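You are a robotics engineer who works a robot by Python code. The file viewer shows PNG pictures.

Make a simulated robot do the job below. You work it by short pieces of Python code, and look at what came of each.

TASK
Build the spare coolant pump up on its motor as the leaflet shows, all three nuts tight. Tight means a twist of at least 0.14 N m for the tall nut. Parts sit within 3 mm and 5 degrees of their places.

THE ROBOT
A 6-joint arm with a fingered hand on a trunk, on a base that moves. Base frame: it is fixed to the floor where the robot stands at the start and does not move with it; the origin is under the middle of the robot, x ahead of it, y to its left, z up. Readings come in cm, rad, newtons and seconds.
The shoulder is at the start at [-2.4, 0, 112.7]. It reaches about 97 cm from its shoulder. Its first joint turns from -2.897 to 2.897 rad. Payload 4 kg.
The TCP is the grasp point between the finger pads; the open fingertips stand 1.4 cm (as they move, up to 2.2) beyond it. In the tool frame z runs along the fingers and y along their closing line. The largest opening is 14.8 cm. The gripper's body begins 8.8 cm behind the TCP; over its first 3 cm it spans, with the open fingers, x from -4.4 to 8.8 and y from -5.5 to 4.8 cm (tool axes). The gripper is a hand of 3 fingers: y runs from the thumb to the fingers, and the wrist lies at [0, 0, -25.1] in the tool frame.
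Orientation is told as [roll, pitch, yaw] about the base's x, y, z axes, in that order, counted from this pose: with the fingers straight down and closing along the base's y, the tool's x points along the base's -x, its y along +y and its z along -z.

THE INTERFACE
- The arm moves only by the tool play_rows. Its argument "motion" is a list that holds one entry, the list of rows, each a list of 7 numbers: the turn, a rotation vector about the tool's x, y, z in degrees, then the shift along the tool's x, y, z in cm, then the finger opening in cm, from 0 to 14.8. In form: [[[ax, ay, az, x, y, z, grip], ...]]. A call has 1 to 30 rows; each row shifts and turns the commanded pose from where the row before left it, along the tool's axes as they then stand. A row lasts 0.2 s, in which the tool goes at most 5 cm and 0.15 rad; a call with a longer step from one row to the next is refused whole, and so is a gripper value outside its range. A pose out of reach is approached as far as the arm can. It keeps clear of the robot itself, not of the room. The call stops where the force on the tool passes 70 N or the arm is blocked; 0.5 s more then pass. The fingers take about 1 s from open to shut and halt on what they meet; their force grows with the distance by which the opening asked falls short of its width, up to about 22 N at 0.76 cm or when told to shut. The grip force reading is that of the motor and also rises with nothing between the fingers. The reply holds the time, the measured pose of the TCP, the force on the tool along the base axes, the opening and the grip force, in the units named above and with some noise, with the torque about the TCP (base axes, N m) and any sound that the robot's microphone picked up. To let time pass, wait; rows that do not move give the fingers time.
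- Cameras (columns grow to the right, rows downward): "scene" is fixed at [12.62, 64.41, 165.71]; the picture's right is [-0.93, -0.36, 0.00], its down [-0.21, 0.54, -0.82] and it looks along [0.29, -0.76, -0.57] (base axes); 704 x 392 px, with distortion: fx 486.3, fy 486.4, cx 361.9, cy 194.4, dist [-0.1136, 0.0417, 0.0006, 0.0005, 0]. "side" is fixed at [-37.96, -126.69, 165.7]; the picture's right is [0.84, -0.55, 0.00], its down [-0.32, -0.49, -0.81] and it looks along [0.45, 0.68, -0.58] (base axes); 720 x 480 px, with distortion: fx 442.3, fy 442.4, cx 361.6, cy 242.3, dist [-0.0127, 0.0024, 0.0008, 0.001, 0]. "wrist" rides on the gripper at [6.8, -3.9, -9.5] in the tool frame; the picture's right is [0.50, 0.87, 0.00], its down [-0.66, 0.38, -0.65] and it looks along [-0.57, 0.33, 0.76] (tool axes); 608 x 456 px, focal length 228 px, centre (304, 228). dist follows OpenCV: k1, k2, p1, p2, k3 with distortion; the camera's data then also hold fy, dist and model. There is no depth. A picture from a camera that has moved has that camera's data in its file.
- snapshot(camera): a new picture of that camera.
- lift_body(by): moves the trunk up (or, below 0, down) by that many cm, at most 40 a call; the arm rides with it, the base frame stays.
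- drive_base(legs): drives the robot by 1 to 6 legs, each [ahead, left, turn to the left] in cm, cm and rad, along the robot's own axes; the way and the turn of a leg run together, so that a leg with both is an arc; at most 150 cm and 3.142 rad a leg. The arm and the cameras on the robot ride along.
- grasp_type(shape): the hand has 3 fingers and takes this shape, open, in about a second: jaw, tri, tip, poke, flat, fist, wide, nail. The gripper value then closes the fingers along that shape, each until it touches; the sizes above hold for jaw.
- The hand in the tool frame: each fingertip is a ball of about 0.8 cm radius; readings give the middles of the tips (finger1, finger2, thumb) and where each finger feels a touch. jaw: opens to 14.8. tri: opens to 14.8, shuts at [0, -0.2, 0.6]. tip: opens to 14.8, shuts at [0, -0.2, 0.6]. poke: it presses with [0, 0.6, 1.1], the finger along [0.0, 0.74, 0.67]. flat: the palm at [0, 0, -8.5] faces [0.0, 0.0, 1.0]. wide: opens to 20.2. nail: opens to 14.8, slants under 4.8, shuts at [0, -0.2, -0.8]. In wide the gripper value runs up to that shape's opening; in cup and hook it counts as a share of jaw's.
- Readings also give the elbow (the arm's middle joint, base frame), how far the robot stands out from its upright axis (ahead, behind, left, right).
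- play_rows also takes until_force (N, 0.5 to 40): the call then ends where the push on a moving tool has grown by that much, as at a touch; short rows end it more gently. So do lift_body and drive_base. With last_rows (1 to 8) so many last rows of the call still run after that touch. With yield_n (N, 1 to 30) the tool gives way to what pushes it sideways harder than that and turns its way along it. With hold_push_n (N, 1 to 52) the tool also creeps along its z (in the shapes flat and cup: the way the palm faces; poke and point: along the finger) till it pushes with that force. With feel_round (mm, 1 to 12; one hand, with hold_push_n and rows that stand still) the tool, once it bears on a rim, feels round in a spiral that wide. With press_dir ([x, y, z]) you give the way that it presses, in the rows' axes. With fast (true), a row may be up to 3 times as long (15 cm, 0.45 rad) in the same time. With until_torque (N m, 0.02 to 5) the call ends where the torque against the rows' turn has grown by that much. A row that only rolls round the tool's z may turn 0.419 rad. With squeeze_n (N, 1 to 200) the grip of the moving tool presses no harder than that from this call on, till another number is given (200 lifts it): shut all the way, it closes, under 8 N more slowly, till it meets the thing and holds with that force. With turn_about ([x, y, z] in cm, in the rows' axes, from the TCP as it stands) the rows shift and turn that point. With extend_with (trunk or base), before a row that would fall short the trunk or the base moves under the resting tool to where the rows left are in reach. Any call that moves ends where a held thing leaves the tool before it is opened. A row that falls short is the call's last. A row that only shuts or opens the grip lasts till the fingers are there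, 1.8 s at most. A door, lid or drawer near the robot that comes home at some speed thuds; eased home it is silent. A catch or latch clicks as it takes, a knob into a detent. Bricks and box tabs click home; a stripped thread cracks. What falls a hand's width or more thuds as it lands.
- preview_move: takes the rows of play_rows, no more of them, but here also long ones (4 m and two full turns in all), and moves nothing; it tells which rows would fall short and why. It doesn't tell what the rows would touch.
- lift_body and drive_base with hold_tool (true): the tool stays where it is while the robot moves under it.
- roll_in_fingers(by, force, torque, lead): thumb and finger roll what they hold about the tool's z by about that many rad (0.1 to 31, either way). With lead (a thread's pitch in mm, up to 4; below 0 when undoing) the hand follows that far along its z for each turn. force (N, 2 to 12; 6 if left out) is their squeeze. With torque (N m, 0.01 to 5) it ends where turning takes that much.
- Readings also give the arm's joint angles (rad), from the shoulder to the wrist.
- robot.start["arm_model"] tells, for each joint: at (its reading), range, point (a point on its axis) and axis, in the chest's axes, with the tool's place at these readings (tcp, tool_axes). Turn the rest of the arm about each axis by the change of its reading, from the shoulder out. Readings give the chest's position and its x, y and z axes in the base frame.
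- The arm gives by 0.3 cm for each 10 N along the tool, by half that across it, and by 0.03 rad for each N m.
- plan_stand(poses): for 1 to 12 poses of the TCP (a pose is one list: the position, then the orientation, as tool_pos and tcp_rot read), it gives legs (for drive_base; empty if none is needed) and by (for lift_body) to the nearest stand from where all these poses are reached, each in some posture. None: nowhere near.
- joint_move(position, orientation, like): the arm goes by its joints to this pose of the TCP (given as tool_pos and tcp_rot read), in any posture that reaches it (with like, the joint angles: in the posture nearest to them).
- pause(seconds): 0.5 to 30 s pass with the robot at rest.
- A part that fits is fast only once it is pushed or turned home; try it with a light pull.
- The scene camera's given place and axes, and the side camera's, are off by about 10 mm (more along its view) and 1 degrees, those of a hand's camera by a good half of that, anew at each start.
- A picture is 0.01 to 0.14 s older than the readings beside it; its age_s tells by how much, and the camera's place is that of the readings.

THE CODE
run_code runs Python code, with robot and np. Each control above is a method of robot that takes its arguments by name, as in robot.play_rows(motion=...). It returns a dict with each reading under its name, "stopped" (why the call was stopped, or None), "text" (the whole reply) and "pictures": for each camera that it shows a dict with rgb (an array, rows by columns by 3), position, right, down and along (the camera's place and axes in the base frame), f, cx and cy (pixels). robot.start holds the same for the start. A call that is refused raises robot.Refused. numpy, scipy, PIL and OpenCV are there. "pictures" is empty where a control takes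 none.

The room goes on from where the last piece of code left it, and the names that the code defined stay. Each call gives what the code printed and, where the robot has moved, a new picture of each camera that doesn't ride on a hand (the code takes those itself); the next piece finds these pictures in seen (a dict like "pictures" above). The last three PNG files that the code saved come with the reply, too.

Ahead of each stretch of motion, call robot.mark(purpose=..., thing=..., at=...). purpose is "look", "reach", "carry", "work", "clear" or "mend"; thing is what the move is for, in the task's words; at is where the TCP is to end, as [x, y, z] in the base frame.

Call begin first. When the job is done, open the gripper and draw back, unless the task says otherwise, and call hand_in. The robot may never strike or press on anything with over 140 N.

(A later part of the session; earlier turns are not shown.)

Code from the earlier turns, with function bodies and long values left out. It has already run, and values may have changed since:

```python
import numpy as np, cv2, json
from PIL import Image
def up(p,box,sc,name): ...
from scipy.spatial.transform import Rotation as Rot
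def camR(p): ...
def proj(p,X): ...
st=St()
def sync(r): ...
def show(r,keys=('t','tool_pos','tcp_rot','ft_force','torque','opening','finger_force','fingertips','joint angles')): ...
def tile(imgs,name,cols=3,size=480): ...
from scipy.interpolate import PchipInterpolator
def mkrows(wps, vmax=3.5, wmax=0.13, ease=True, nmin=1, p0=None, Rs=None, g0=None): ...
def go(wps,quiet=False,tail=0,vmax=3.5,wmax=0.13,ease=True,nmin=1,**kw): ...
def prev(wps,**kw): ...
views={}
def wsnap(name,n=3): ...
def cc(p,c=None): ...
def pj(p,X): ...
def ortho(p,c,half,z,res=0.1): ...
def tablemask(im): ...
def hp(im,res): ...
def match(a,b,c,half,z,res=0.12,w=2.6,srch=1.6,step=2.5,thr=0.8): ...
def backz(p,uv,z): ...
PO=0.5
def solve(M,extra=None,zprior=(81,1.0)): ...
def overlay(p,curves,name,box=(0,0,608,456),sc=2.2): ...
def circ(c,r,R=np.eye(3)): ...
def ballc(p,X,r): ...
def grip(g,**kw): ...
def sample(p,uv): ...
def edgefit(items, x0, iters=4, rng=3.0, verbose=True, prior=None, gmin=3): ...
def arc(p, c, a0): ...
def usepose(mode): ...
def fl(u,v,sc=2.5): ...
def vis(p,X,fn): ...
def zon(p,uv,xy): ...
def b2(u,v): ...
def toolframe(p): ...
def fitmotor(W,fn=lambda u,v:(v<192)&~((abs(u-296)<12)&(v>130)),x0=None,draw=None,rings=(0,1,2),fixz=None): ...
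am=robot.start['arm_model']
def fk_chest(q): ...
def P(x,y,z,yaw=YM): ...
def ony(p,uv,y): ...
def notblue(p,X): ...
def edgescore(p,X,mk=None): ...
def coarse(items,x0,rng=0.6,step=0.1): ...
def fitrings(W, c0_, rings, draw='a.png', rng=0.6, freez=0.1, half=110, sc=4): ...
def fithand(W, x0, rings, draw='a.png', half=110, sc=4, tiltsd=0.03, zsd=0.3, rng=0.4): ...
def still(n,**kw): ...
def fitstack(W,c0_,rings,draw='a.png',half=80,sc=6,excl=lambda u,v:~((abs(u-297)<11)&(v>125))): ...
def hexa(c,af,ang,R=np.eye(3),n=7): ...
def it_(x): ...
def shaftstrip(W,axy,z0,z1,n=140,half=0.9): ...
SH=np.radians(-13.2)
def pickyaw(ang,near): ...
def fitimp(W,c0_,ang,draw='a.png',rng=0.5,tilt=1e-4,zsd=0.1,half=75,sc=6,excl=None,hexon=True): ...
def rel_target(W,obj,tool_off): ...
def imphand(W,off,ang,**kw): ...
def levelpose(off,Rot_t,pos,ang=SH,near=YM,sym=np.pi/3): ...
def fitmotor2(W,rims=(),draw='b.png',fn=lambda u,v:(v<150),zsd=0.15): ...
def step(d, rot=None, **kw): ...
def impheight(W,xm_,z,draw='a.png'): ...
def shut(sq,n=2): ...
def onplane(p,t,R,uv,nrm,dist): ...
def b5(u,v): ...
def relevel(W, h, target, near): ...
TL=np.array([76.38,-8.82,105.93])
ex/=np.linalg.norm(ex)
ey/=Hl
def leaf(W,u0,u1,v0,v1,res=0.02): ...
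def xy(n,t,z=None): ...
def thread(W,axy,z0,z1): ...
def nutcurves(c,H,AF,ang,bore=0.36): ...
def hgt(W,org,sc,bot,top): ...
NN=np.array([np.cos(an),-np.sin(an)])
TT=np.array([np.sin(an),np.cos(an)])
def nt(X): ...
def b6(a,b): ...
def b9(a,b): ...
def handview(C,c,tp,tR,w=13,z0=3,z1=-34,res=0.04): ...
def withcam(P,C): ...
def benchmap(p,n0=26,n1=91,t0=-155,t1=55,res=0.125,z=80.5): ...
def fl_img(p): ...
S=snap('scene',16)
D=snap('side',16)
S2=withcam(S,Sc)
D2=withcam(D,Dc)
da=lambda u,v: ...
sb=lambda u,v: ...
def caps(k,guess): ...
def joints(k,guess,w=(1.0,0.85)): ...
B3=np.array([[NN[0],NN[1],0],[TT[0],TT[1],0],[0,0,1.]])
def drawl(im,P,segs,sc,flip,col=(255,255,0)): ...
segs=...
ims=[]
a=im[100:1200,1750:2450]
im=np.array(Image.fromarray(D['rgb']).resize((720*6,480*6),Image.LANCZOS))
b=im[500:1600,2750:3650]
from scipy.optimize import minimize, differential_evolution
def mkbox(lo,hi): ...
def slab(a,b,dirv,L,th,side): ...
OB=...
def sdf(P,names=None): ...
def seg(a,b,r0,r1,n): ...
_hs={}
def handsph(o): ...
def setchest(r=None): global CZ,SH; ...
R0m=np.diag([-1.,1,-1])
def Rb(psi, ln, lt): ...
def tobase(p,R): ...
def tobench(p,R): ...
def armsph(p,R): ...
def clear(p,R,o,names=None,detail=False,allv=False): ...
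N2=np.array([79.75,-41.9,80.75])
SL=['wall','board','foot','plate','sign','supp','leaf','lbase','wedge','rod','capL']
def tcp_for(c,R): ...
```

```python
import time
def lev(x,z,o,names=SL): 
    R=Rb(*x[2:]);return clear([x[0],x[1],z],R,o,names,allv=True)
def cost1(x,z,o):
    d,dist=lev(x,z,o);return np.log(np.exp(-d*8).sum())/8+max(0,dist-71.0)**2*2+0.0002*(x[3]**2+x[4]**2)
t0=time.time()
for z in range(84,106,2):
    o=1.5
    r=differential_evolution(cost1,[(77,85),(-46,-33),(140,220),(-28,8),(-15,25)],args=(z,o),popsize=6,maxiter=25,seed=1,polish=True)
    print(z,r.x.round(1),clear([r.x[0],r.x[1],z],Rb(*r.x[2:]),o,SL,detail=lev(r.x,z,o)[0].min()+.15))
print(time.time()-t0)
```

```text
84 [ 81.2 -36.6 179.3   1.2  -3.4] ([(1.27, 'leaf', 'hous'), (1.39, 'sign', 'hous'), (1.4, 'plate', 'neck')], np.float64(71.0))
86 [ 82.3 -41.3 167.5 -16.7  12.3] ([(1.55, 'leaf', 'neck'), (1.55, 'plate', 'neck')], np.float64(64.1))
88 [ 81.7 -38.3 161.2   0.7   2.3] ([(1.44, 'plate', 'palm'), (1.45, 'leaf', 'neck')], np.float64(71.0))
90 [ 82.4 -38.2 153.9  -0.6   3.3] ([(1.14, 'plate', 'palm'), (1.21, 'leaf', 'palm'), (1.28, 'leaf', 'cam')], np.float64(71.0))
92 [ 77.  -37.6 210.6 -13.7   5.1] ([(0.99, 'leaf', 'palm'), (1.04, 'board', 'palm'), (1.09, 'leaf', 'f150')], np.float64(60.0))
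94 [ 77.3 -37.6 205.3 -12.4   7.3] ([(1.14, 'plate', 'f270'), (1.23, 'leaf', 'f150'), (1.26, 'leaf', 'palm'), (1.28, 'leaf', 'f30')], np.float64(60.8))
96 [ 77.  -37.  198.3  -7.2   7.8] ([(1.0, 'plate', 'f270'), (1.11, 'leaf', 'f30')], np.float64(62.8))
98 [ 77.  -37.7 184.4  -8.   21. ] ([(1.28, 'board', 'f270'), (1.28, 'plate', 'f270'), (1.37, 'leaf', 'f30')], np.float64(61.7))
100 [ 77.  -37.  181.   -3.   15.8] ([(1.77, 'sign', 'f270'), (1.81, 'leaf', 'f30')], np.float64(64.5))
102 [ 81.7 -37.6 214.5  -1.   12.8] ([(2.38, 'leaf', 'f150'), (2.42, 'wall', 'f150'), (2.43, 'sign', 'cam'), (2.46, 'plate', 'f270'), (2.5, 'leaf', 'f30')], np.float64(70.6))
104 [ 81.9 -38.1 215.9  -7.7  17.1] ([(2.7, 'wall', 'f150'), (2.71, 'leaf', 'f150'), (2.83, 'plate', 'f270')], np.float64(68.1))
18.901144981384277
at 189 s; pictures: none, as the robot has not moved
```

```python
ZK=np.array([110,104,100,96,92,88,84.5,81.6])
Rf=Rb(178,-5,11);pf=tcp_for(N2+[0,0,.3],Rf);print(pf)
def pathf(v): 
    K=np.vstack([v.reshape(-1,5),[pf[0],pf[1],178,-5,11]]);return PchipInterpolator(-ZK,K),K
zs=np.linspace(110,81.6,36)
def pcost(v,o=1.8):
    f,K=pathf(v);c=0;pen=0
    for z in zs:
        d,dist=lev(f(-z),z,o);c+=np.exp(-d*7).sum();pen+=max(0,dist-70.5)**2
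    dK=np.diff(K,axis=0)/[1,1,12,4,4]
    return np.log(c)/7+pen*.3+0.006*(dK**2).sum()
v0=np.array([[77,-36,195,-5,10],[77.5,-37,195,-6,10],[77.5,-37,195,-7,10],[77.5,-37.3,198,-8,8],[77.5,-37.6,200,-10,6],[79.5,-38.5,185,-8,6],[80,-40.5,180,-6,9]],float).ravel()
sc_=np.tile([1,1,8,3,3],7)
t0=time.time();r=minimize(lambda u:pcost(u*sc_),v0/sc_,method='L-BFGS-B',options=dict(maxiter=22,eps=1e-3));print(time.time()-t0,r.fun)
vb=r.x*sc_;f,K=pathf(vb);print(np.c_[ZK,K].round(1))
for z in zs[::2]:
    x=f(-z);print(round(z,1),clear([x[0],x[1],z],Rb(*x[2:]),1.8,SL,detail=1.2))
```

```text
[ 79.7  -41.8   81.59]
38.10191321372986 0.05427729712523462
[[110.   77.3 -36.5 194.3  -6.2  10. ]
 [104.   77.2 -36.6 192.9  -6.6   9.6]
 [100.   77.1 -36.5 192.7  -7.8   9.4]
 [ 96.   77.1 -37.1 198.6  -9.6   9.5]
 [ 92.   77.1 -38.7 206.7 -10.8   9.4]
 [ 88.   78.9 -40.4 196.4  -7.   10.1]
 [ 84.5  79.5 -41.  186.   -5.7  10.5]
 [ 81.6  79.7 -41.8 178.   -5.   11. ]]
110.0 ([], np.float64(66.4))
108.4 ([], np.float64(65.9))
106.8 ([], np.float64(65.3))
105.1 ([], np.float64(64.8))
103.5 ([(1.2, 'sign', 'f270')], np.float64(64.3))
101.9 ([], np.float64(63.6))
100.3 ([], np.float64(63.0))
98.6 ([(1.03, 'plate', 'f270'), (1.14, 'leaf', 'f150')], np.float64(62.4))
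97.0 ([(0.77, 'plate', 'f270'), (1.09, 'leaf', 'f150'), (1.18, 'board', 'f270')], np.float64(61.9))
95.4 ([(1.04, 'plate', 'f270'), (1.09, 'leaf', 'f30'), (1.1, 'board', 'f270'), (1.12, 'leaf', 'f150')], np.float64(61.5))
93.8 ([(1.0, 'leaf', 'palm'), (1.11, 'plate', 'f270'), (1.13, 'board', 'f270')], np.float64(61.2))
92.1 ([(0.69, 'leaf', 'palm'), (0.89, 'plate', 'palm'), (0.9, 'board', 'palm'), (1.01, 'board', 'f270'), (1.13, 'plate', 'f270')], np.float64(61.1))
90.5 ([(0.36, 'leaf', 'palm'), (0.58, 'plate', 'palm'), (0.59, 'board', 'palm'), (1.19, 'board', 'f270')], np.float64(62.1))
88.9 ([(0.58, 'leaf', 'palm'), (0.65, 'plate', 'palm'), (0.75, 'board', 'palm')], np.float64(64.0))
87.3 ([(1.01, 'leaf', 'palm'), (1.03, 'board', 'palm')], np.float64(65.1))
85.7 ([(1.17, 'board', 'palm')], np.float64(65.7))
84.0 ([(1.17, 'plate', 'neck')], np.float64(66.2))
82.4 ([(0.99, 'leaf', 'hous'), (1.11, 'plate', 'neck')], np.float64(66.7))
at 189 s; pictures: none, as the robot has not moved
```

```python
N1=np.array([64.8,-66.4,80.75]);CY=['board','plate','sign','capR','barrel','portR','capL','portL']
for L in (10,15,20,25,30):
    best=[]
    for psi in range(0,360,10):
        for a in range(-60,61,15):
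            R=Rb(psi,-L*np.cos(np.radians(a)),L*np.sin(np.radians(a)));p=tcp_for(N1,R)
            Hs,_=handsph(1.9);low=((p+Hs[:,:3]@R.T)[:,2]-Hs[:,3]).min();p[2]+=80.05-low
            best.append((round(clear(p,R,1.9,CY)[0],2),psi,a,round(p[2],2)))
    print(L,sorted(best)[::-1][:5])
```

```text
10 [(np.float64(-0.76), 120, 45, np.float64(81.61)), (np.float64(-0.77), 240, 30, np.float64(81.65)), (np.float64(-0.84), 240, 45, np.float64(81.61)), (np.float64(-0.87), 120, 60, np.float64(81.54)), (np.float64(-0.9), 120, 30, np.float64(81.65))]
15 [(np.float64(-0.5), 240, 45, np.float64(81.7)), (np.float64(-0.51), 120, 45, np.float64(81.7)), (np.float64(-0.56), 240, 30, np.float64(81.77)), (np.float64(-0.63), 120, 60, np.float64(81.61)), (np.float64(-0.72), 130, 15, np.float64(81.79))]
20 [(np.float64(-0.14), 120, 45, np.float64(81.79)), (np.float64(-0.14), 0, 45, np.float64(81.79)), (np.float64(-0.15), 240, 45, np.float64(81.79)), (np.float64(-0.22), 240, 30, np.float64(81.88)), (np.float64(-0.35), 130, 15, np.float64(81.91))]
25 [(np.float64(0.17), 240, 45, np.float64(81.87)), (np.float64(0.12), 120, 45, np.float64(81.87)), (np.float64(0.1), 0, 45, np.float64(81.87)), (np.float64(0.05), 250, 15, np.float64(82.02)), (np.float64(0.05), 240, 30, np.float64(81.99))]
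30 [(np.float64(0.46), 250, 30, np.float64(81.99)), (np.float64(0.31), 0, 45, np.float64(81.94)), (np.float64(0.3), 240, 30, np.float64(82.08)), (np.float64(0.22), 240, 45, np.float64(81.94)), (np.float64(0.22), 120, 45, np.float64(81.94))]
at 189 s; pictures: none, as the robot has not moved
```

```python
def pcost(v,o=1.8):
    f,K=pathf(v);c=0;pen=0
    for z in zs:
        d,dist=lev(f(-z),z,o);c+=np.exp(-d*10).sum();pen+=max(0,dist-71)**2
    dK=np.diff(K,axis=0)/[1,1,12,4,4]
    return np.log(c)/10+pen*.3+0.003*(dK**2).sum()
zs=np.linspace(106,81.6,33)
res=[]
for v0 in (np.array([[81,-36.5,160,-5,5],[81.5,-37,160,-5,5],[82,-37,158,-4,4],[82.4,-37.5,155,-3,3],[82.5,-38,154,-2,3],[82,-38.5,158,-2,4],[81,-40.3,168,-4,8]],float),
           np.array([[82,-37.5,205,-8,12],[82,-37.6,208,-6,12],[82.5,-37.6,210,-6,10],[83,-37.8,208,-8,8],[83.3,-38.5,200,-10,8],[82.5,-39.5,190,-9,9],[81,-41,182,-7,10]],float)):
    t0=time.time();r=minimize(lambda u:pcost(u*sc_),v0.ravel()/sc_,method='L-BFGS-B',options=dict(maxiter=24,eps=1e-3));print(time.time()-t0,r.fun)
    vb=r.x*sc_;res.append(vb);f,K=pathf(vb);print(np.c_[ZK,K].round(1))
    for z in zs[::2]:
        x=f(-z);print(round(z,1),clear([x[0],x[1],z],Rb(*x[2:]),1.8,SL,detail=1.0))
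```

```text
49.46551561355591 -0.41343169411987085
[[110.   82.  -36.5 160.6  -4.9   5.5]
 [104.   81.8 -38.7 175.5  -3.   11.4]
 [100.   83.2 -40.3 126.9  -4.4  11. ]
 [ 96.   83.1 -39.1 139.2  -3.6   5.4]
 [ 92.   82.9 -38.3 148.7  -1.8   4.1]
 [ 88.   81.9 -38.9 159.4  -2.3   5.2]
 [ 84.5  80.7 -40.2 168.2  -4.2   7.4]
 [ 81.6  79.7 -41.8 178.   -5.   11. ]]
106.0 ([(0.94, 'sign', 'f270')], np.float64(71.0))
104.5 ([], np.float64(70.7))
103.0 ([(0.84, 'leaf', 'f30')], np.float64(70.6))
101.4 ([], np.float64(70.8))
99.9 ([], np.float64(70.9))
98.4 ([], np.float64(70.8))
96.8 ([], np.float64(70.8))
95.3 ([], np.float64(70.8))
93.8 ([(0.88, 'plate', 'palm')], np.float64(71.0))
92.3 ([(0.94, 'leaf', 'palm')], np.float64(71.0))
90.8 ([], np.float64(70.7))
89.2 ([], np.float64(70.2))
87.7 ([], np.float64(69.7))
86.2 ([], np.float64(68.8))
84.6 ([], np.float64(68.0))
83.1 ([(0.96, 'plate', 'neck')], np.float64(67.4))
81.6 ([(0.98, 'leaf', 'hous')], np.float64(66.9))
52.14233994483948 -0.18840956942501225
[[110.   82.  -37.5 205.6  -7.5  12. ]
 [104.   82.1 -37.8 207.   -6.7  11.4]
 [100.   83.  -38.7 203.4  -5.6   7.9]
 [ 96.   83.  -38.7 200.3  -2.5   6. ]
 [ 92.   82.9 -38.8 196.3  -3.8   6.6]
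 [ 88.   82.3 -39.7 189.3  -8.3   8.8]
 [ 84.5  81.  -40.9 182.8  -7.1   9.7]
 [ 81.6  79.7 -41.8 178.   -5.   11. ]]
106.0 ([], np.float64(69.4))
104.5 ([], np.float64(69.2))
103.0 ([], np.float64(69.3))
101.4 ([], np.float64(69.8))
99.9 ([(0.89, 'wall', 'f150')], np.float64(70.2))
98.4 ([(0.67, 'plate', 'f270'), (0.7, 'sign', 'cam'), (0.72, 'leaf', 'palm'), (0.77, 'wall', 'f150')], np.float64(70.6))
96.8 ([(0.62, 'sign', 'cam'), (0.64, 'leaf', 'palm'), (0.64, 'plate', 'f270'), (0.66, 'wall', 'f150')], np.float64(71.0))
95.3 ([(0.6, 'plate', 'f270'), (0.64, 'leaf', 'palm'), (0.64, 'sign', 'cam'), (0.64, 'wall', 'f150')], np.float64(70.9))
93.8 ([(0.65, 'wall', 'f150'), (0.68, 'leaf', 'palm'), (0.68, 'plate', 'f270'), (0.72, 'plate', 'palm'), (0.87, 'sign', 'cam'), (0.98, 'plate', 'cam')], np.float64(70.6))
92.3 ([(0.65, 'leaf', 'palm'), (0.7, 'plate', 'palm'), (0.7, 'wall', 'f150'), (0.84, 'board', 'cam'), (0.95, 'plate', 'f270')], np.float64(70.1))
90.8 ([(0.68, 'plate', 'palm'), (0.77, 'leaf', 'palm'), (0.87, 'wall', 'f150')], np.float64(69.3))
89.2 ([(0.86, 'plate', 'palm'), (0.93, 'leaf', 'palm')], np.float64(68.0))
87.7 ([(0.98, 'leaf', 'neck')], np.float64(67.4))
86.2 ([], np.float64(67.2))
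84.6 ([], np.float64(67.0))
83.1 ([(0.98, 'plate', 'neck')], np.float64(66.9))
81.6 ([(0.98, 'leaf', 'hous')], np.float64(66.9))
at 189 s; pictures: none, as the robot has not moved
```

```python
Rf=Rb(184,-5.5,11);pf=tcp_for(N2+[0,0,.3],Rf)
def pathf(v): 
    K=np.vstack([v.reshape(-1,5),[pf[0],pf[1],184,-5.5,11]]);return PchipInterpolator(-ZK,K),K
def pcost(v,o=1.8):
    f,K=pathf(v);c=0;pen=0
    for z in zs:
        d,dist=lev(f(-z),z,o);c+=np.exp(-d*10).sum();pen+=max(0,dist-71)**2
    dK=np.diff(K,axis=0)/[1,1,6,3,3]
    return np.log(c)/10+pen*.3+0.003*(dK**2).sum()
zs=np.linspace(108,81.6,34)
v0=np.array([[80,-37,135,-5,6],[81.3,-38.8,138,-4,9],[82.8,-39.5,138,-4,8],[83.1,-39.1,141,-3.6,5.4],[82.9,-38.3,148.7,-1.8,4.1],[81.9,-38.9,160,-2.3,5.2],[80.7,-40.2,172,-4.2,7.4]],float)
r=minimize(lambda u:pcost(u*sc_),v0.ravel()/sc_,method='L-BFGS-B',options=dict(maxiter=20,eps=1e-3));print(r.fun)
vb=r.x*sc_;f,K=pathf(vb);print(np.c_[ZK,K].round(1))
for z in zs[::2]:
    x=f(-z);print(round(z,1),clear([x[0],x[1],z],Rb(*x[2:]),1.8,SL,detail=1.05))
for psi in (165,175,185,195):
    b=max((round(clear([n,t,81.4],Rb(psi,0,0),2.0,SL)[0],2),n,t) for n in np.arange(77,81.1,.5) for t in np.arange(-39,-36,.25));print(psi,b,clear([b[1],b[2],81.4],Rb(psi,0,0),2.0,SL,detail=1.5))
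```

```text
-0.5489130735318437
[[110.   81.  -38.  132.4  -4.3   7.9]
 [104.   82.4 -38.7 128.9  -4.8   8.6]
 [100.   82.9 -39.1 132.   -3.6   8. ]
 [ 96.   83.3 -39.  135.   -3.9   6. ]
 [ 92.   83.  -38.5 146.1  -2.    5.3]
 [ 88.   81.8 -38.9 160.9  -2.6   5.1]
 [ 84.5  80.1 -39.9 171.9  -6.2   7.2]
 [ 81.6  79.7 -41.8 184.   -5.5  11. ]]
108.0 ([], np.float64(70.9))
106.4 ([], np.float64(70.8))
104.8 ([], np.float64(70.8))
103.2 ([], np.float64(70.7))
101.6 ([], np.float64(70.9))
100.0 ([], np.float64(71.0))
98.4 ([], np.float64(71.0))
96.8 ([], np.float64(71.0))
95.2 ([], np.float64(70.9))
93.6 ([(0.91, 'plate', 'palm'), (1.05, 'leaf', 'palm')], np.float64(71.0))
92.0 ([(1.02, 'leaf', 'palm')], np.float64(71.0))
90.4 ([], np.float64(70.5))
88.8 ([], np.float64(69.9))
87.2 ([], np.float64(69.0))
85.6 ([], np.float64(67.2))
84.0 ([], np.float64(66.4))
82.4 ([], np.float64(66.4))
165 (np.float64(0.94), np.float64(79.0), np.float64(-37.75)) ([(0.94, 'plate', 'hous'), (1.05, 'leaf', 'cam'), (1.11, 'leaf', 'neck'), (1.14, 'leaf', 'hous'), (1.18, 'board', 'f270'), (1.21, 'plate', 'neck'), (1.3, 'sign', 'hous')], np.float64(68.5))
175 (np.float64(0.95), np.float64(79.5), np.float64(-37.75)) ([(0.95, 'plate', 'hous'), (0.98, 'leaf', 'hous'), (1.19, 'leaf', 'neck'), (1.21, 'plate', 'neck'), (1.44, 'sign', 'hous')], np.float64(69.0))
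185 (np.float64(0.95), np.float64(79.5), np.float64(-37.75)) ([(0.95, 'plate', 'hous'), (0.98, 'leaf', 'hous'), (1.19, 'leaf', 'neck'), (1.21, 'plate', 'neck'), (1.44, 'sign', 'hous')], np.float64(69.0))
195 (np.float64(0.95), np.float64(79.5), np.float64(-37.75)) ([(0.95, 'plate', 'hous'), (0.98, 'leaf', 'hous'), (1.17, 'board', 'cam'), (1.19, 'leaf', 'neck'), (1.21, 'plate', 'neck'), (1.44, 'sign', 'hous')], np.float64(69.0))
at 189 s; pictures: none, as the robot has not moved
```

```python
fslot=f
def bw(x,z,g=None):
    p,R=tobase([x[0],x[1],z],Rb(*x[2:]));return (p,R,g)
def checkrows(wps,o=None,names=None,vmax=3.5,wmax=0.13,sub=3,thr=1.0,**kw):
    rows,_,_,_=mkrows(wps,vmax,wmax);p=st.p.copy();R=st.R.copy();worst=(9,)
    for i,r_ in enumerate(rows):
        for s in np.arange(1,sub+1)/sub:
            q=p+R@np.array(r_[3:6])*s;Q=R@Rot.from_rotvec(np.radians(r_[:3])*s).as_matrix()
            d,dist=clear(*tobench(q,Q),o or max(r_[6],1.3),names)
            if d<worst[0]: worst=(d,i,tobench(q,Q),o or max(r_[6],1.3))
        p,R=q,Q
    print(len(rows),'rows; min',round(worst[0],2),'row',worst[1],worst[2][0].round(1),clear(*worst[2],worst[3],names,detail=worst[0]+.3))
wps=[bw([80.5,-37.3,118,-3.5,7],108.5,2.0),bw(fslot(-104),104,1.8),bw(fslot(-101),101,1.8)]
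checkrows(wps,vmax=2.2);prev(wps,vmax=2.2)
```

```text
12 rows; min 1.27 row 10 [ 82.6 -38.9 102.9] ([(1.27, 'leaf', 'f30'), (1.53, 'sign', 'palm')], np.float64(70.8))
12 every row is in reach
fingertips at the last pose, as now bent (base frame): [[72.6, -55.4, 100.2], [72.5, -59.2, 100.8], [69.3, -57.2, 100.4]]
at 189 s; pictures: scene, side
```

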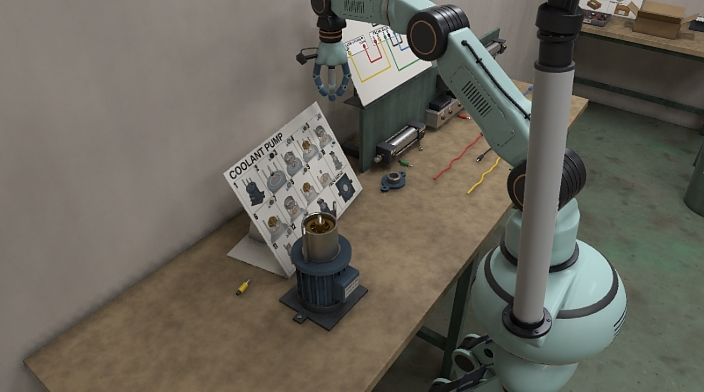

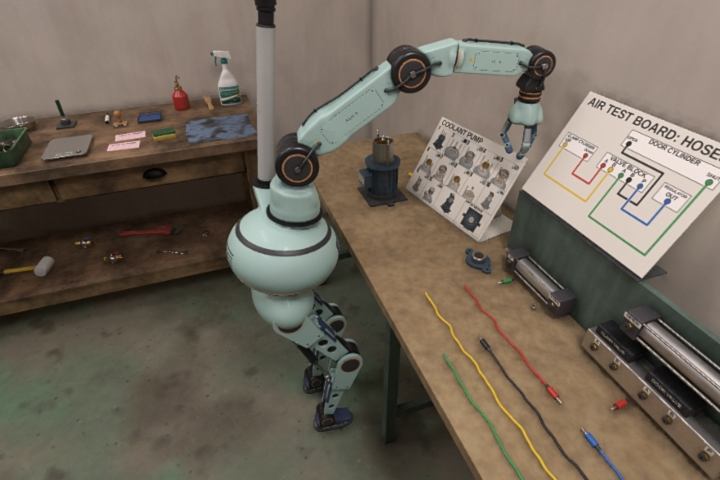

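```python
robot.mark(purpose='reach',thing='tall nut',at=[float(v) for v in pf@B3])
r=go(wps[:2],vmax=2.2,until_force=6)
setchest();print(SH,nt(r['tool_pos']),r['trunk travel left (down, up)'])
def look(name,sg=None,sc=2.5,n=4,fn='W.png'):
    W=wsnap(name,n);usepose('pic')
    im=np.array(Image.fromarray(W['rgb'][::-1,::-1]).resize((int(608*sc),int(456*sc)),Image.LANCZOS))
    if sg: drawl(im,cc(W),sg,sc,True)
    Image.fromarray(im).save(fn);return W
W=look('W57',segs)
```

```text
stopped: None | t=193.7 tool_pos=[71.13, -56.83, 103.9] tcp_rot=[0.062, -0.158, -1.649] ft_force=[0.7, 0.0, -0.5] torque=[0.02, 0.0, -0.03] opening=1.87 finger_force=0.1 fingertips=[[1.5, 0.92, 0.62], [-1.46, 0.89, 0.64], [0.0, -1.65, 0.59]] joint angles=[0.208, 0.897, 0.0, 0.658, -0.099, 1.344, -0.356]
    ["joints allow a turn about the tool's z of: [3.316, -2.618]", 'stops so far: 1']
[ 12.97 -20.89 112.79] [ 82.36 -38.8  103.9 ] [-27.6, 4.0]
at 194 s; pictures: scene, side, W.png
```

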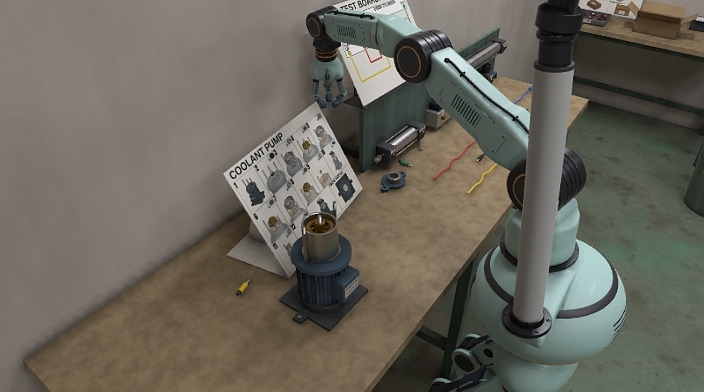

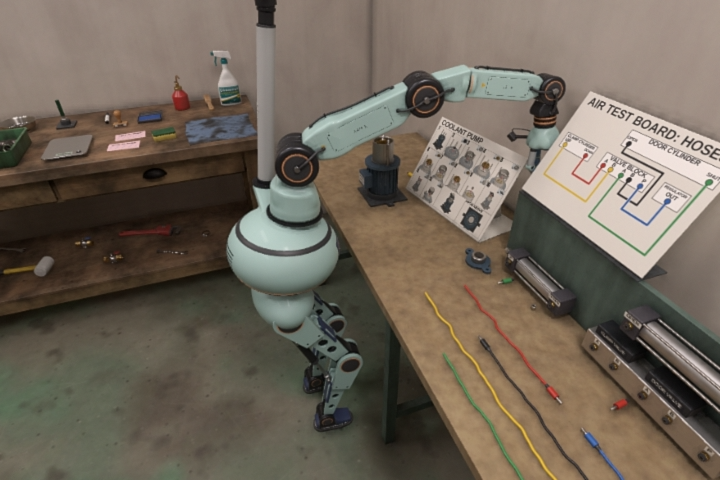

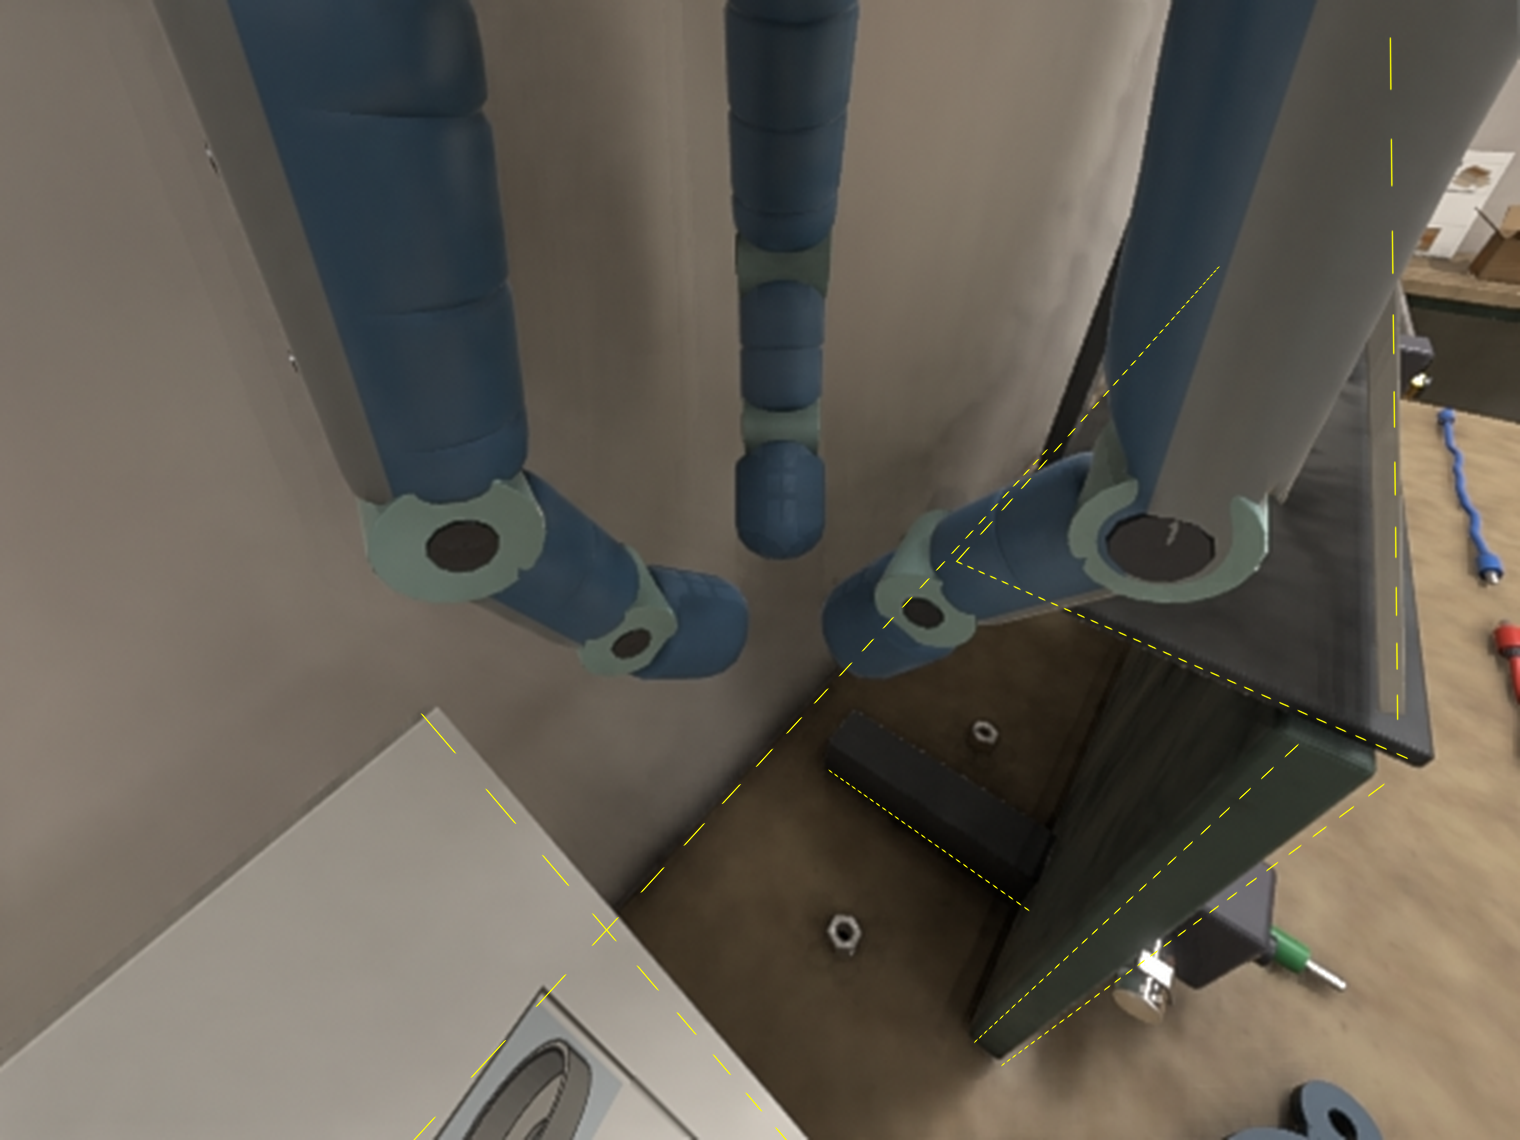

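```python
W=wsnap('W57',10);usepose('pic');C=cc(W);F=np.ascontiguousarray(W['rgb'][::-1,::-1])
up(F,(300,240,460,440),6.5,'a.png')
up(F,(460,250,608,400),7,'b.png')
for k,uv,z in (('nut2',fl(844,932),81.2),('nut3',fl(985,732),81.2),('foot near end bottom',fl(824,765),80),('boardend bottom front',fl(1000,1058),80),('boardend bottom back',fl(970,1028),80)):
    print(k,nt(backz(C,uv,z)[0]))
print(nt(C['position']))
C6=cc(views['W56']);C4=cc(views['W54'])
def tri2(*pairs):
    A=np.zeros((3,3));b=np.zeros(3);rs=[]
    for p,uv in pairs:
        v=np.array([(uv[0]+PO-p['cx'])/p['f'],(uv[1]+PO-p['cy'])/p['f'],1])@camR(p);v/=np.linalg.norm(v);o=p['position'];M=np.eye(3)-np.outer(v,v);A+=M;b+=M@o;rs.append((o,M))
    X=np.linalg.solve(A,b);return X,[round(float(np.linalg.norm(M@(X-o))),2) for o,M in rs]
X,e=tri2((C,fl(437,708)),(C6,fl(573,774)),(C4,fl(450+172,500,3)));print('leaf corner',nt(X),e)
X,e=tri2((C,fl(844,932)),(C6,fl(675,772)));print('nut2',nt(X),e)
X,e=tri2((C,fl(1434,752)),(C4,fl(450+385,403,3)));print('plate front corner',nt(X),e)
```

```text
nut2 [ 79.99 -42.05  81.2 ]
nut3 [ 79.21 -56.87  81.2 ]
foot near end bottom [ 85.89 -49.29  80.  ]
boardend bottom front [ 72.43 -42.68  80.  ]
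boardend bottom back [ 73.83 -42.83  80.  ]
[ 77.45 -31.65 111.04]
leaf corner [ 81.84 -32.32 106.43] [0.07, 0.1, 0.05]
nut2 [ 79.78 -41.33  83.08] [0.08, 0.08]
plate front corner [ 71.86 -43.39 102.55] [0.08, 0.08]
at 194 s; pictures: a.png, b.png
```

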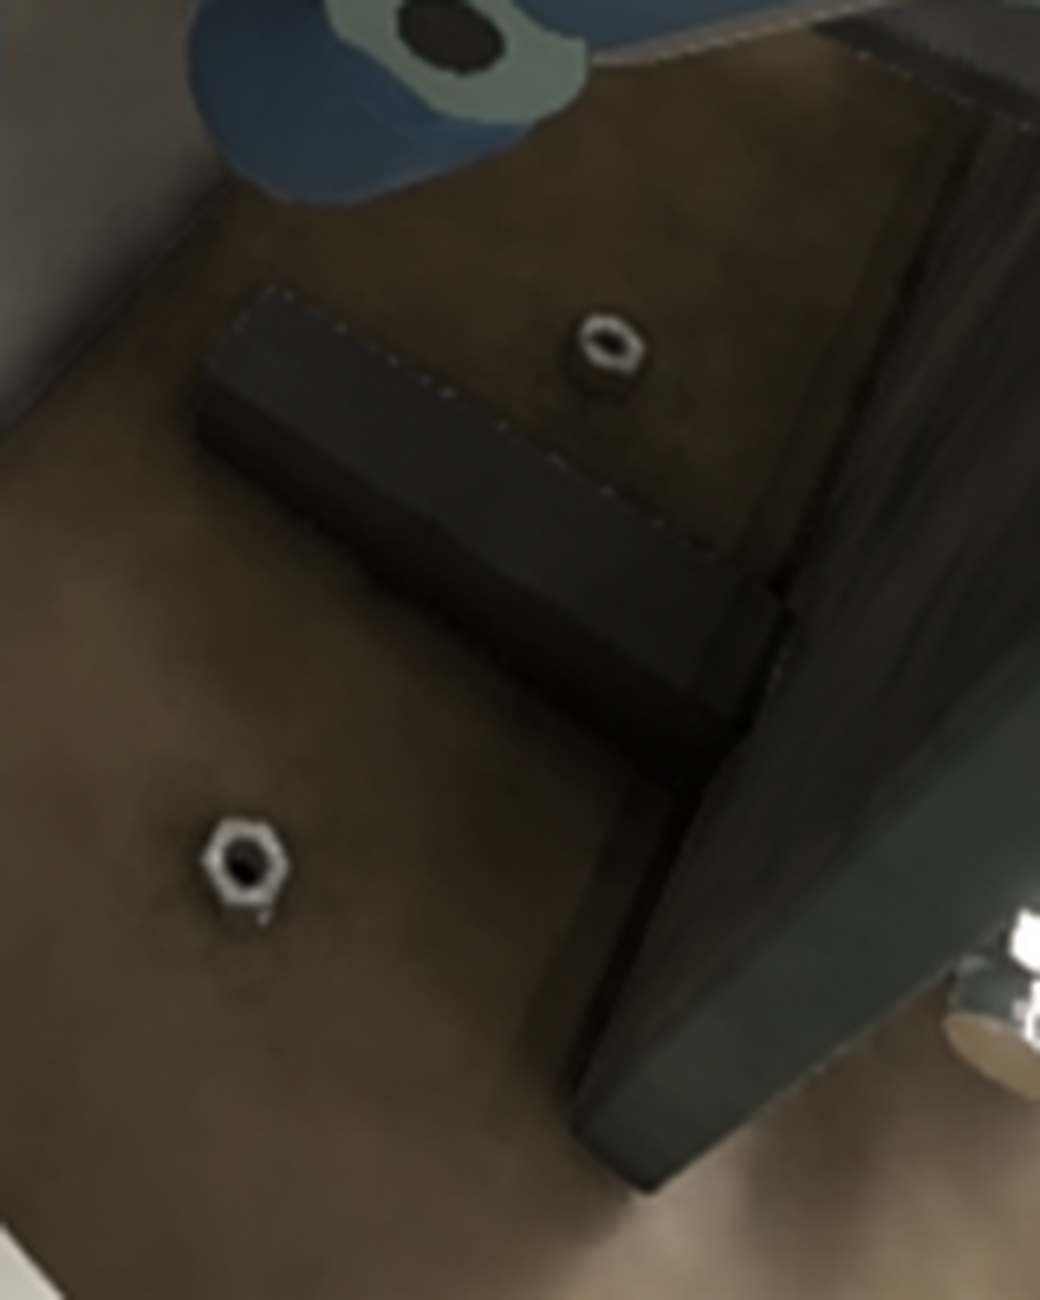

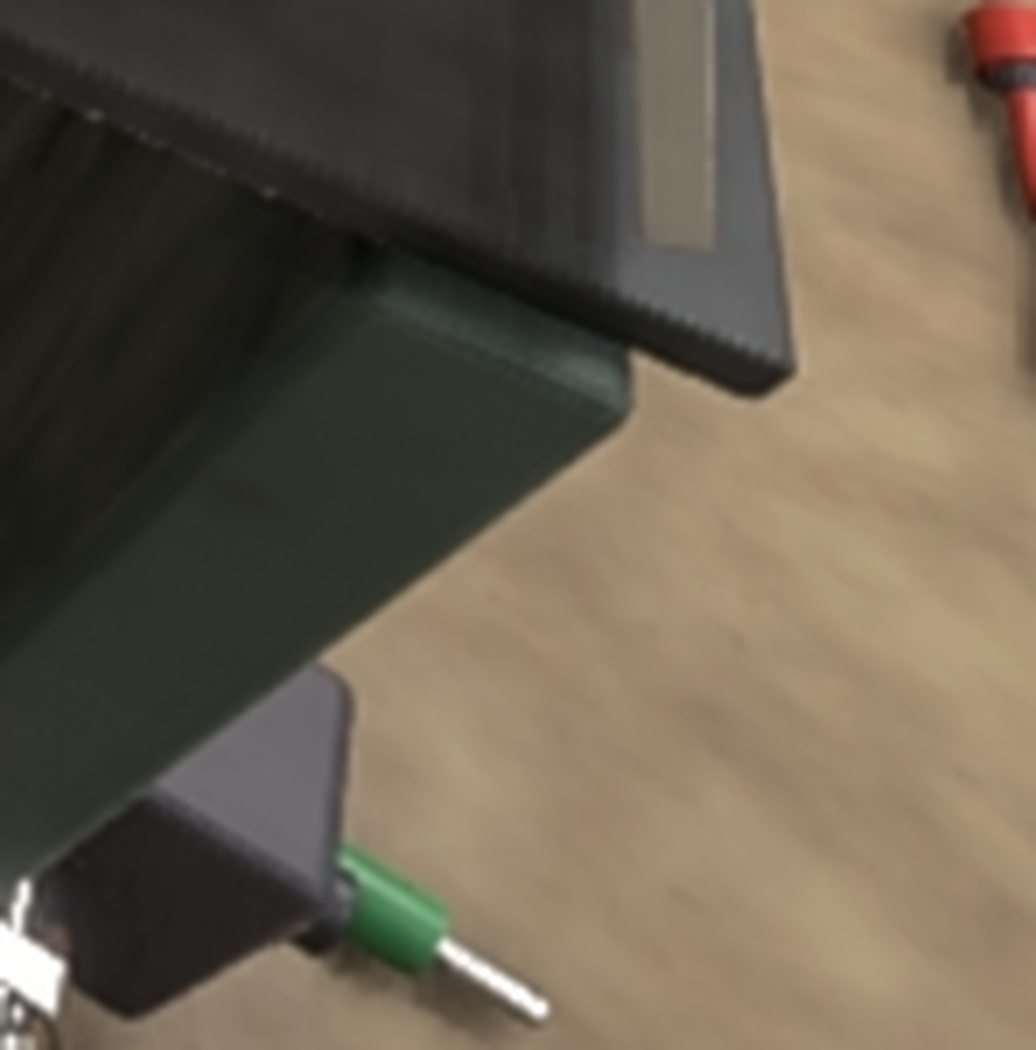

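```python
fa=lambda u,v:(607-(300+(u+.5)/6.5-.5),455-(240+(v+.5)/6.5-.5))
fb=lambda u,v:(607-(460+(u+.5)/7-.5),455-(250+(v+.5)/7-.5))
bz=lambda uv,z,C_=None:nt(backz(C_ or C,uv,z)[0])
print('foot bottom front',bz(fa(200,432),80),bz(fa(680,792),80))
for z in (82.0,82.4,82.8): print(z,'top front',bz(fa(203,378),z),bz(fa(735,725),z),'top back',bz(fa(278,290),z),bz(fa(790,612),z))
print('nut2',bz(fa(245,861),81.2),'nut3',bz(fa(611,343),81.2))
print('nut2 corners',[bz(fa(*q),81.2)[:2] for q in ((202,862),(222,820),(268,820),(290,865),(270,905),(222,903))])
print('nut3 corners',[bz(fa(*q),81.2)[:2] for q in ((582,318),(615,312),(646,345),(638,374),(604,372),(577,342))])
for z in (102.55,102.8):print('plate top edge',bz(fb(792,368),z),bz(fb(10,45),z),'sign foot',bz(fb(715,250),z),bz(fb(640,245),z))
print('board top',bz(fb(630,385),102.2),bz(fb(370,285),102.2))
# leaflet edge: intersect picture rays with the leaflet plane
c_,A_,h_=OB['leaf'];nrm=A_[:,2];p0=c_-nrm*h_[2]
for uv in (fl(437,708),fl(620,922),fl(805,1135)):
    o=B3@C['position'];v=B3@backz(C,uv,80)[0]-o;print('leaf edge',(o+v*((p0-o)@nrm)/(v@nrm)).round(2))
for uv in (fl(573,774),fl(895,805)):
    o=B3@C6['position'];v=B3@backz(C6,uv,80)[0]-o;print('leaf edge W56',(o+v*((p0-o)@nrm)/(v@nrm)).round(2))
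```

```text
foot bottom front [ 85.74 -49.35  80.  ] [ 74.25 -48.9   80.  ]
82.0 top front [ 85.91 -49.37  82.  ] [ 74.08 -49.6   82.  ] top back [ 85.88 -52.5   82.  ] [ 73.97 -52.46  82.  ]
82.4 top front [ 85.79 -49.12  82.4 ] [ 74.13 -49.35  82.4 ] top back [ 85.76 -52.21  82.4 ] [ 74.02 -52.17  82.4 ]
82.8 top front [ 85.67 -48.88  82.8 ] [ 74.17 -49.1   82.8 ] top back [ 85.65 -51.93  82.8 ] [ 74.06 -51.89  82.8 ]
nut2 [ 80.02 -42.09  81.2 ] nut3 [ 79.24 -56.89  81.2 ]
nut2 corners [array([ 80.6 , -41.58]), array([ 80.7 , -42.39]), array([ 80.05, -42.92]), array([ 79.36, -42.55]), array([ 79.3 , -41.79]), array([ 79.97, -41.28])]
nut3 corners [array([ 80.06, -57.11]), array([ 79.51, -57.8 ]), array([ 78.58, -57.37]), array([ 78.42, -56.48]), array([ 79.05, -56.01]), array([ 79.87, -56.39])]
plate top edge [ 71.79 -43.37 102.55] [ 76.13 -43.23 102.55] sign foot [ 72.12 -44.24 102.55] [ 72.51 -43.96 102.55]
plate top edge [ 71.96 -43.03 102.8 ] [ 76.17 -42.89 102.8 ] sign foot [ 72.28 -43.87 102.8 ] [ 72.65 -43.6  102.8 ]
board top [ 72.38 -43.01 102.2 ] [ 73.73 -42.85 102.2 ]
leaf edge [ 81.89 -32.37 106.46]
leaf edge [ 80.19 -32.68 103.5 ]
leaf edge [ 77.45 -33.21  98.71]
leaf edge W56 [ 81.78 -32.33 106.28]
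leaf edge W56 [ 66.72 -35.2   79.97]
at 194 s; pictures: none, as the robot has not moved
```

```python
OB['leaf']=slab((66.9,-35.15,80.3),(81.9,-32.37,106.5),(-0.175,0.985,0),42,0.6,1)
OB['lbase']=slab((67.2,-34.9,80.15),(85.9,-31.6,80.15),(-0.175,0.985,0),42,0.4,0)
OB['board']=mkbox((72.3,-150,80),(73.8,-42.65,102.3));OB['foot']=mkbox((73.5,-52.2,80),(85.8,-49.2,82.4))
OB['plate']=mkbox((71.9,-84.9,102.25),(80.2,-42.85,102.8));OB['sign']=slab((72.3,-43.1,102.9),(87.5,-43.1,129.5),(0,-1,0),41.9,0.6,1)
OB['bench']=mkbox((27,-150,70),(89,60,80))
N2=np.array([80.0,-42.05,80.75]);N3=np.array([79.24,-56.89,81.0])
def pinchpose(c,mid_az,theta,az):
    # two-finger pinch; mid_az: tool azimuth between the two pinching fingers (the low side); wrist leans theta toward bench azimuth az
    h=np.array([np.cos(np.radians(az)),np.sin(np.radians(az)),0]);th=np.radians(theta)
    z=-(h*np.sin(th)+np.array([0,0,np.cos(th)]));m=h*np.cos(th)-np.array([0,0,np.sin(th)])
    s=np.cross(z,m);a=np.radians(mid_az)
    x=m*np.cos(a)-s*np.sin(a);y=np.cross(z,x);R=np.c_[x,y,z]
    return np.array(c)-0.55*z-0.835*m,R
for mid in (330,90,210):
    out=[]
    for theta in range(34,60,2):
        for az in range(66,116,3):
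            p,R=pinchpose(N3,mid,theta,az);d,dist=clear(p,R,2.1,SL);out.append((round(float(d),2),theta,az,round(float(dist),1)))
    out.sort(reverse=True);print(mid,out[:5]);p,R=pinchpose(N3,mid,*out[0][1:3]);print('   ',p.round(2),clear(p,R,2.1,SL+['bench'],detail=1.5))
```

```text
330 [(-0.36, 46, 93, 69.1), (-0.4, 44, 81, 72.7), (-0.42, 46, 96, 68.3), (-0.44, 46, 90, 70.0), (-0.45, 44, 84, 71.8)]
    [ 79.25 -57.07  81.98] ([(-0.36, 'foot', 'f30'), (-0.32, 'foot', 'f270'), (-0.19, 'board', 'f270'), (0.02, 'plate', 'hous'), (0.14, 'bench', 'f270'), (0.14, 'bench', 'f30'), (0.35, 'board', 'palm'), (0.69, 'leaf', 'hous'), (0.9, 'board', 'neck'), (0.93, 'board', 'fore'), (1.12, 'plate', 'fore'), (1.31, 'capL', 'f270'), (1.38, 'sign', 'fore'), (1.43, 'bench', 'cam')], np.float64(69.1))
90 [(-1.08, 52, 93, 69.0), (-1.1, 50, 93, 69.0), (-1.12, 48, 93, 69.0), (-1.14, 46, 93, 69.1), (-1.14, 44, 96, 68.4)]
    [ 79.24 -56.97  82.  ] ([(-1.08, 'board', 'cam'), (-0.86, 'leaf', 'hous'), (-0.83, 'foot', 'f150'), (-0.6, 'foot', 'f30'), (-0.01, 'board', 'f30'), (0.13, 'bench', 'f150'), (0.13, 'bench', 'f30'), (0.62, 'board', 'palm'), (0.89, 'board', 'neck'), (1.49, 'capL', 'f30')], np.float64(69.0))
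210 [(-0.36, 46, 87, 70.9), (-0.42, 46, 84, 71.8), (-0.43, 44, 81, 72.7), (-0.44, 46, 90, 70.0), (-0.45, 44, 84, 71.8)]
    [ 79.23 -57.07  81.98] ([(-0.36, 'foot', 'f150'), (-0.32, 'foot', 'f270'), (0.14, 'bench', 'f150'), (0.14, 'bench', 'f270'), (0.14, 'wall', 'cam'), (0.18, 'plate', 'hous'), (0.46, 'board', 'f150'), (0.95, 'board', 'fore'), (1.07, 'leaf', 'hous'), (1.08, 'board', 'palm'), (1.18, 'plate', 'fore')], np.float64(70.9))
at 194 s; pictures: none, as the robot has not moved
```

```python
Rf=Rb(184,-5.5,10.8);pf=tcp_for(N2+[0,0,.3],Rf);print(clear(pf,Rf,2.2,SL,detail=1.3))
ZK=np.array([104,100,96,92,88,84.5,81.6]);x0=fslot(-104)
def pathf(v): 
    K=np.vstack([x0,v.reshape(-1,5),[pf[0],pf[1],184,-5.5,10.8]]);return PchipInterpolator(-ZK,K),K
zs=np.linspace(103,81.6,30);sc_=np.tile([1,1,8,3,3],5)
v0=fslot(-ZK[1:-1])
r=minimize(lambda u:pcost(u*sc_),v0.ravel()/sc_,method='L-BFGS-B',options=dict(maxiter=25,eps=1e-3));print(r.fun)
vb=r.x*sc_;fslot2,K=pathf(vb);print(np.c_[ZK,K].round(1))
for z in zs[::2]:
    x=fslot2(-z);print(round(z,1),clear([x[0],x[1],z],Rb(*x[2:]),1.8,SL,detail=1.05))
wps=[bw(fslot2(-z),z,1.8) for z in (102,100,98,96,94,92,90,88)]
checkrows(wps,names=SL,vmax=1.2);prev(wps,vmax=1.2)
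```

```text
([(0.88, 'board', 'cam'), (0.98, 'plate', 'neck'), (1.11, 'leaf', 'hous'), (1.21, 'board', 'palm'), (1.28, 'plate', 'hous')], np.float64(67.0))
-0.57927299357703
[[104.   82.4 -38.7 128.9  -4.8   8.6]
 [100.   83.  -39.3 132.4  -4.1   7. ]
 [ 96.   83.2 -39.1 136.3  -3.6   5.7]
 [ 92.   82.9 -38.6 146.1  -1.9   5.2]
 [ 88.   81.9 -39.1 160.3  -3.    5.2]
 [ 84.5  80.5 -40.2 171.9  -6.3   7.6]
 [ 81.6  79.9 -41.9 184.   -5.5  10.8]]
103.0 ([], np.float64(70.8))
101.5 ([], np.float64(70.9))
100.0 ([], np.float64(71.0))
98.6 ([], np.float64(71.0))
97.1 ([], np.float64(71.0))
95.6 ([], np.float64(70.9))
94.1 ([(1.04, 'plate', 'palm')], np.float64(71.0))
92.7 ([(1.02, 'plate', 'palm'), (1.04, 'leaf', 'palm')], np.float64(71.0))
91.2 ([], np.float64(70.8))
89.7 ([], np.float64(70.2))
88.2 ([], np.float64(69.6))
86.8 ([], np.float64(68.5))
85.3 ([], np.float64(67.2))
83.8 ([], np.float64(66.7))
82.3 ([], np.float64(66.8))
16 rows; min 0.94 row 9 [ 83.1 -38.8  93.6] ([(0.94, 'plate', 'palm'), (1.08, 'leaf', 'palm'), (1.22, 'wall', 'f150')], np.float64(71.0))
16 every row is in reach
fingertips at the last pose, as now bent (base frame): [[70.7, -55.4, 87.3], [72.1, -58.0, 87.6], [69.1, -57.9, 87.5]]
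at 194 s; pictures: scene, side
```

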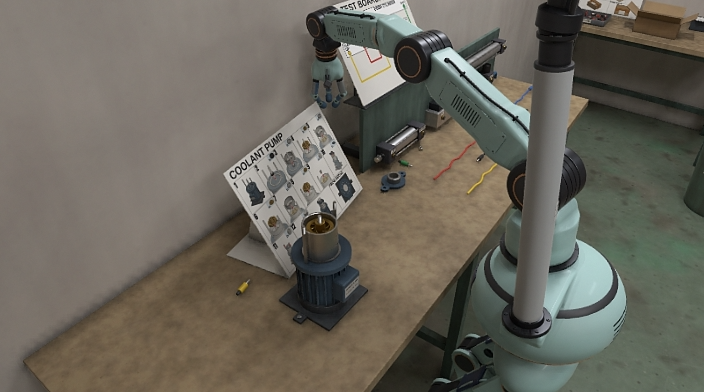

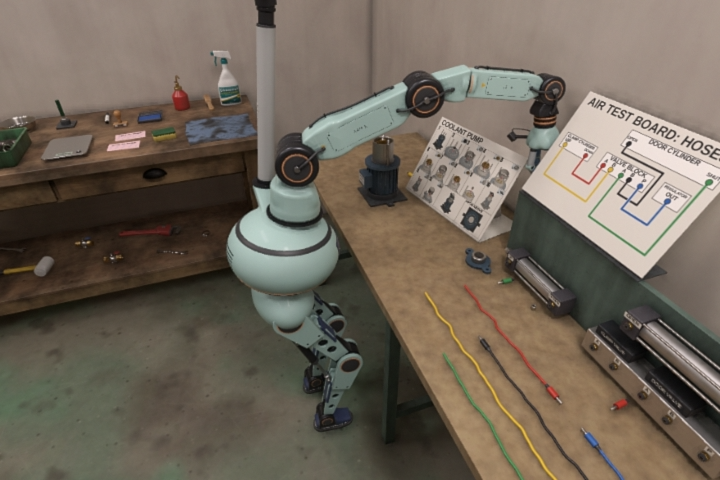

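```python
r=go(wps,vmax=1.2,until_force=5)
print(nt(r['tool_pos']))
segs2=[((66.9,-35.15,80.3),(81.9,-32.37,106.5)),((72.3,-42.65,80),(72.3,-42.65,102.25)),((73.8,-42.65,80),(73.8,-42.65,102.25)),((89,-10,80),(89,-100,80)),((73.8,-49.2,80),(85.8,-49.2,80)),((73.8,-52.2,82.4),(85.8,-52.2,82.4)),((73.8,-49.2,82.4),(85.8,-49.2,82.4))]
W=look('W58',segs2)
```

```text
stopped: None | t=200.6 tool_pos=[70.59, -57.13, 87.99] tcp_rot=[-0.02, -0.099, -1.095] ft_force=[0.8, 0.6, 0.3] torque=[0.01, 0.0, 0.02] opening=1.87 finger_force=0.1 fingertips=[[1.5, 0.92, 0.62], [-1.46, 0.89, 0.64], [0.0, -1.65, 0.59]] joint angles=[0.227, 1.073, 0.0, 0.764, -0.049, 1.108, -0.92]
    ["joints allow a turn about the tool's z of: [3.84, -2.094]", 'stops so far: 1']
[ 81.91 -39.22  87.99]
at 201 s; pictures: scene, side, W.png
```

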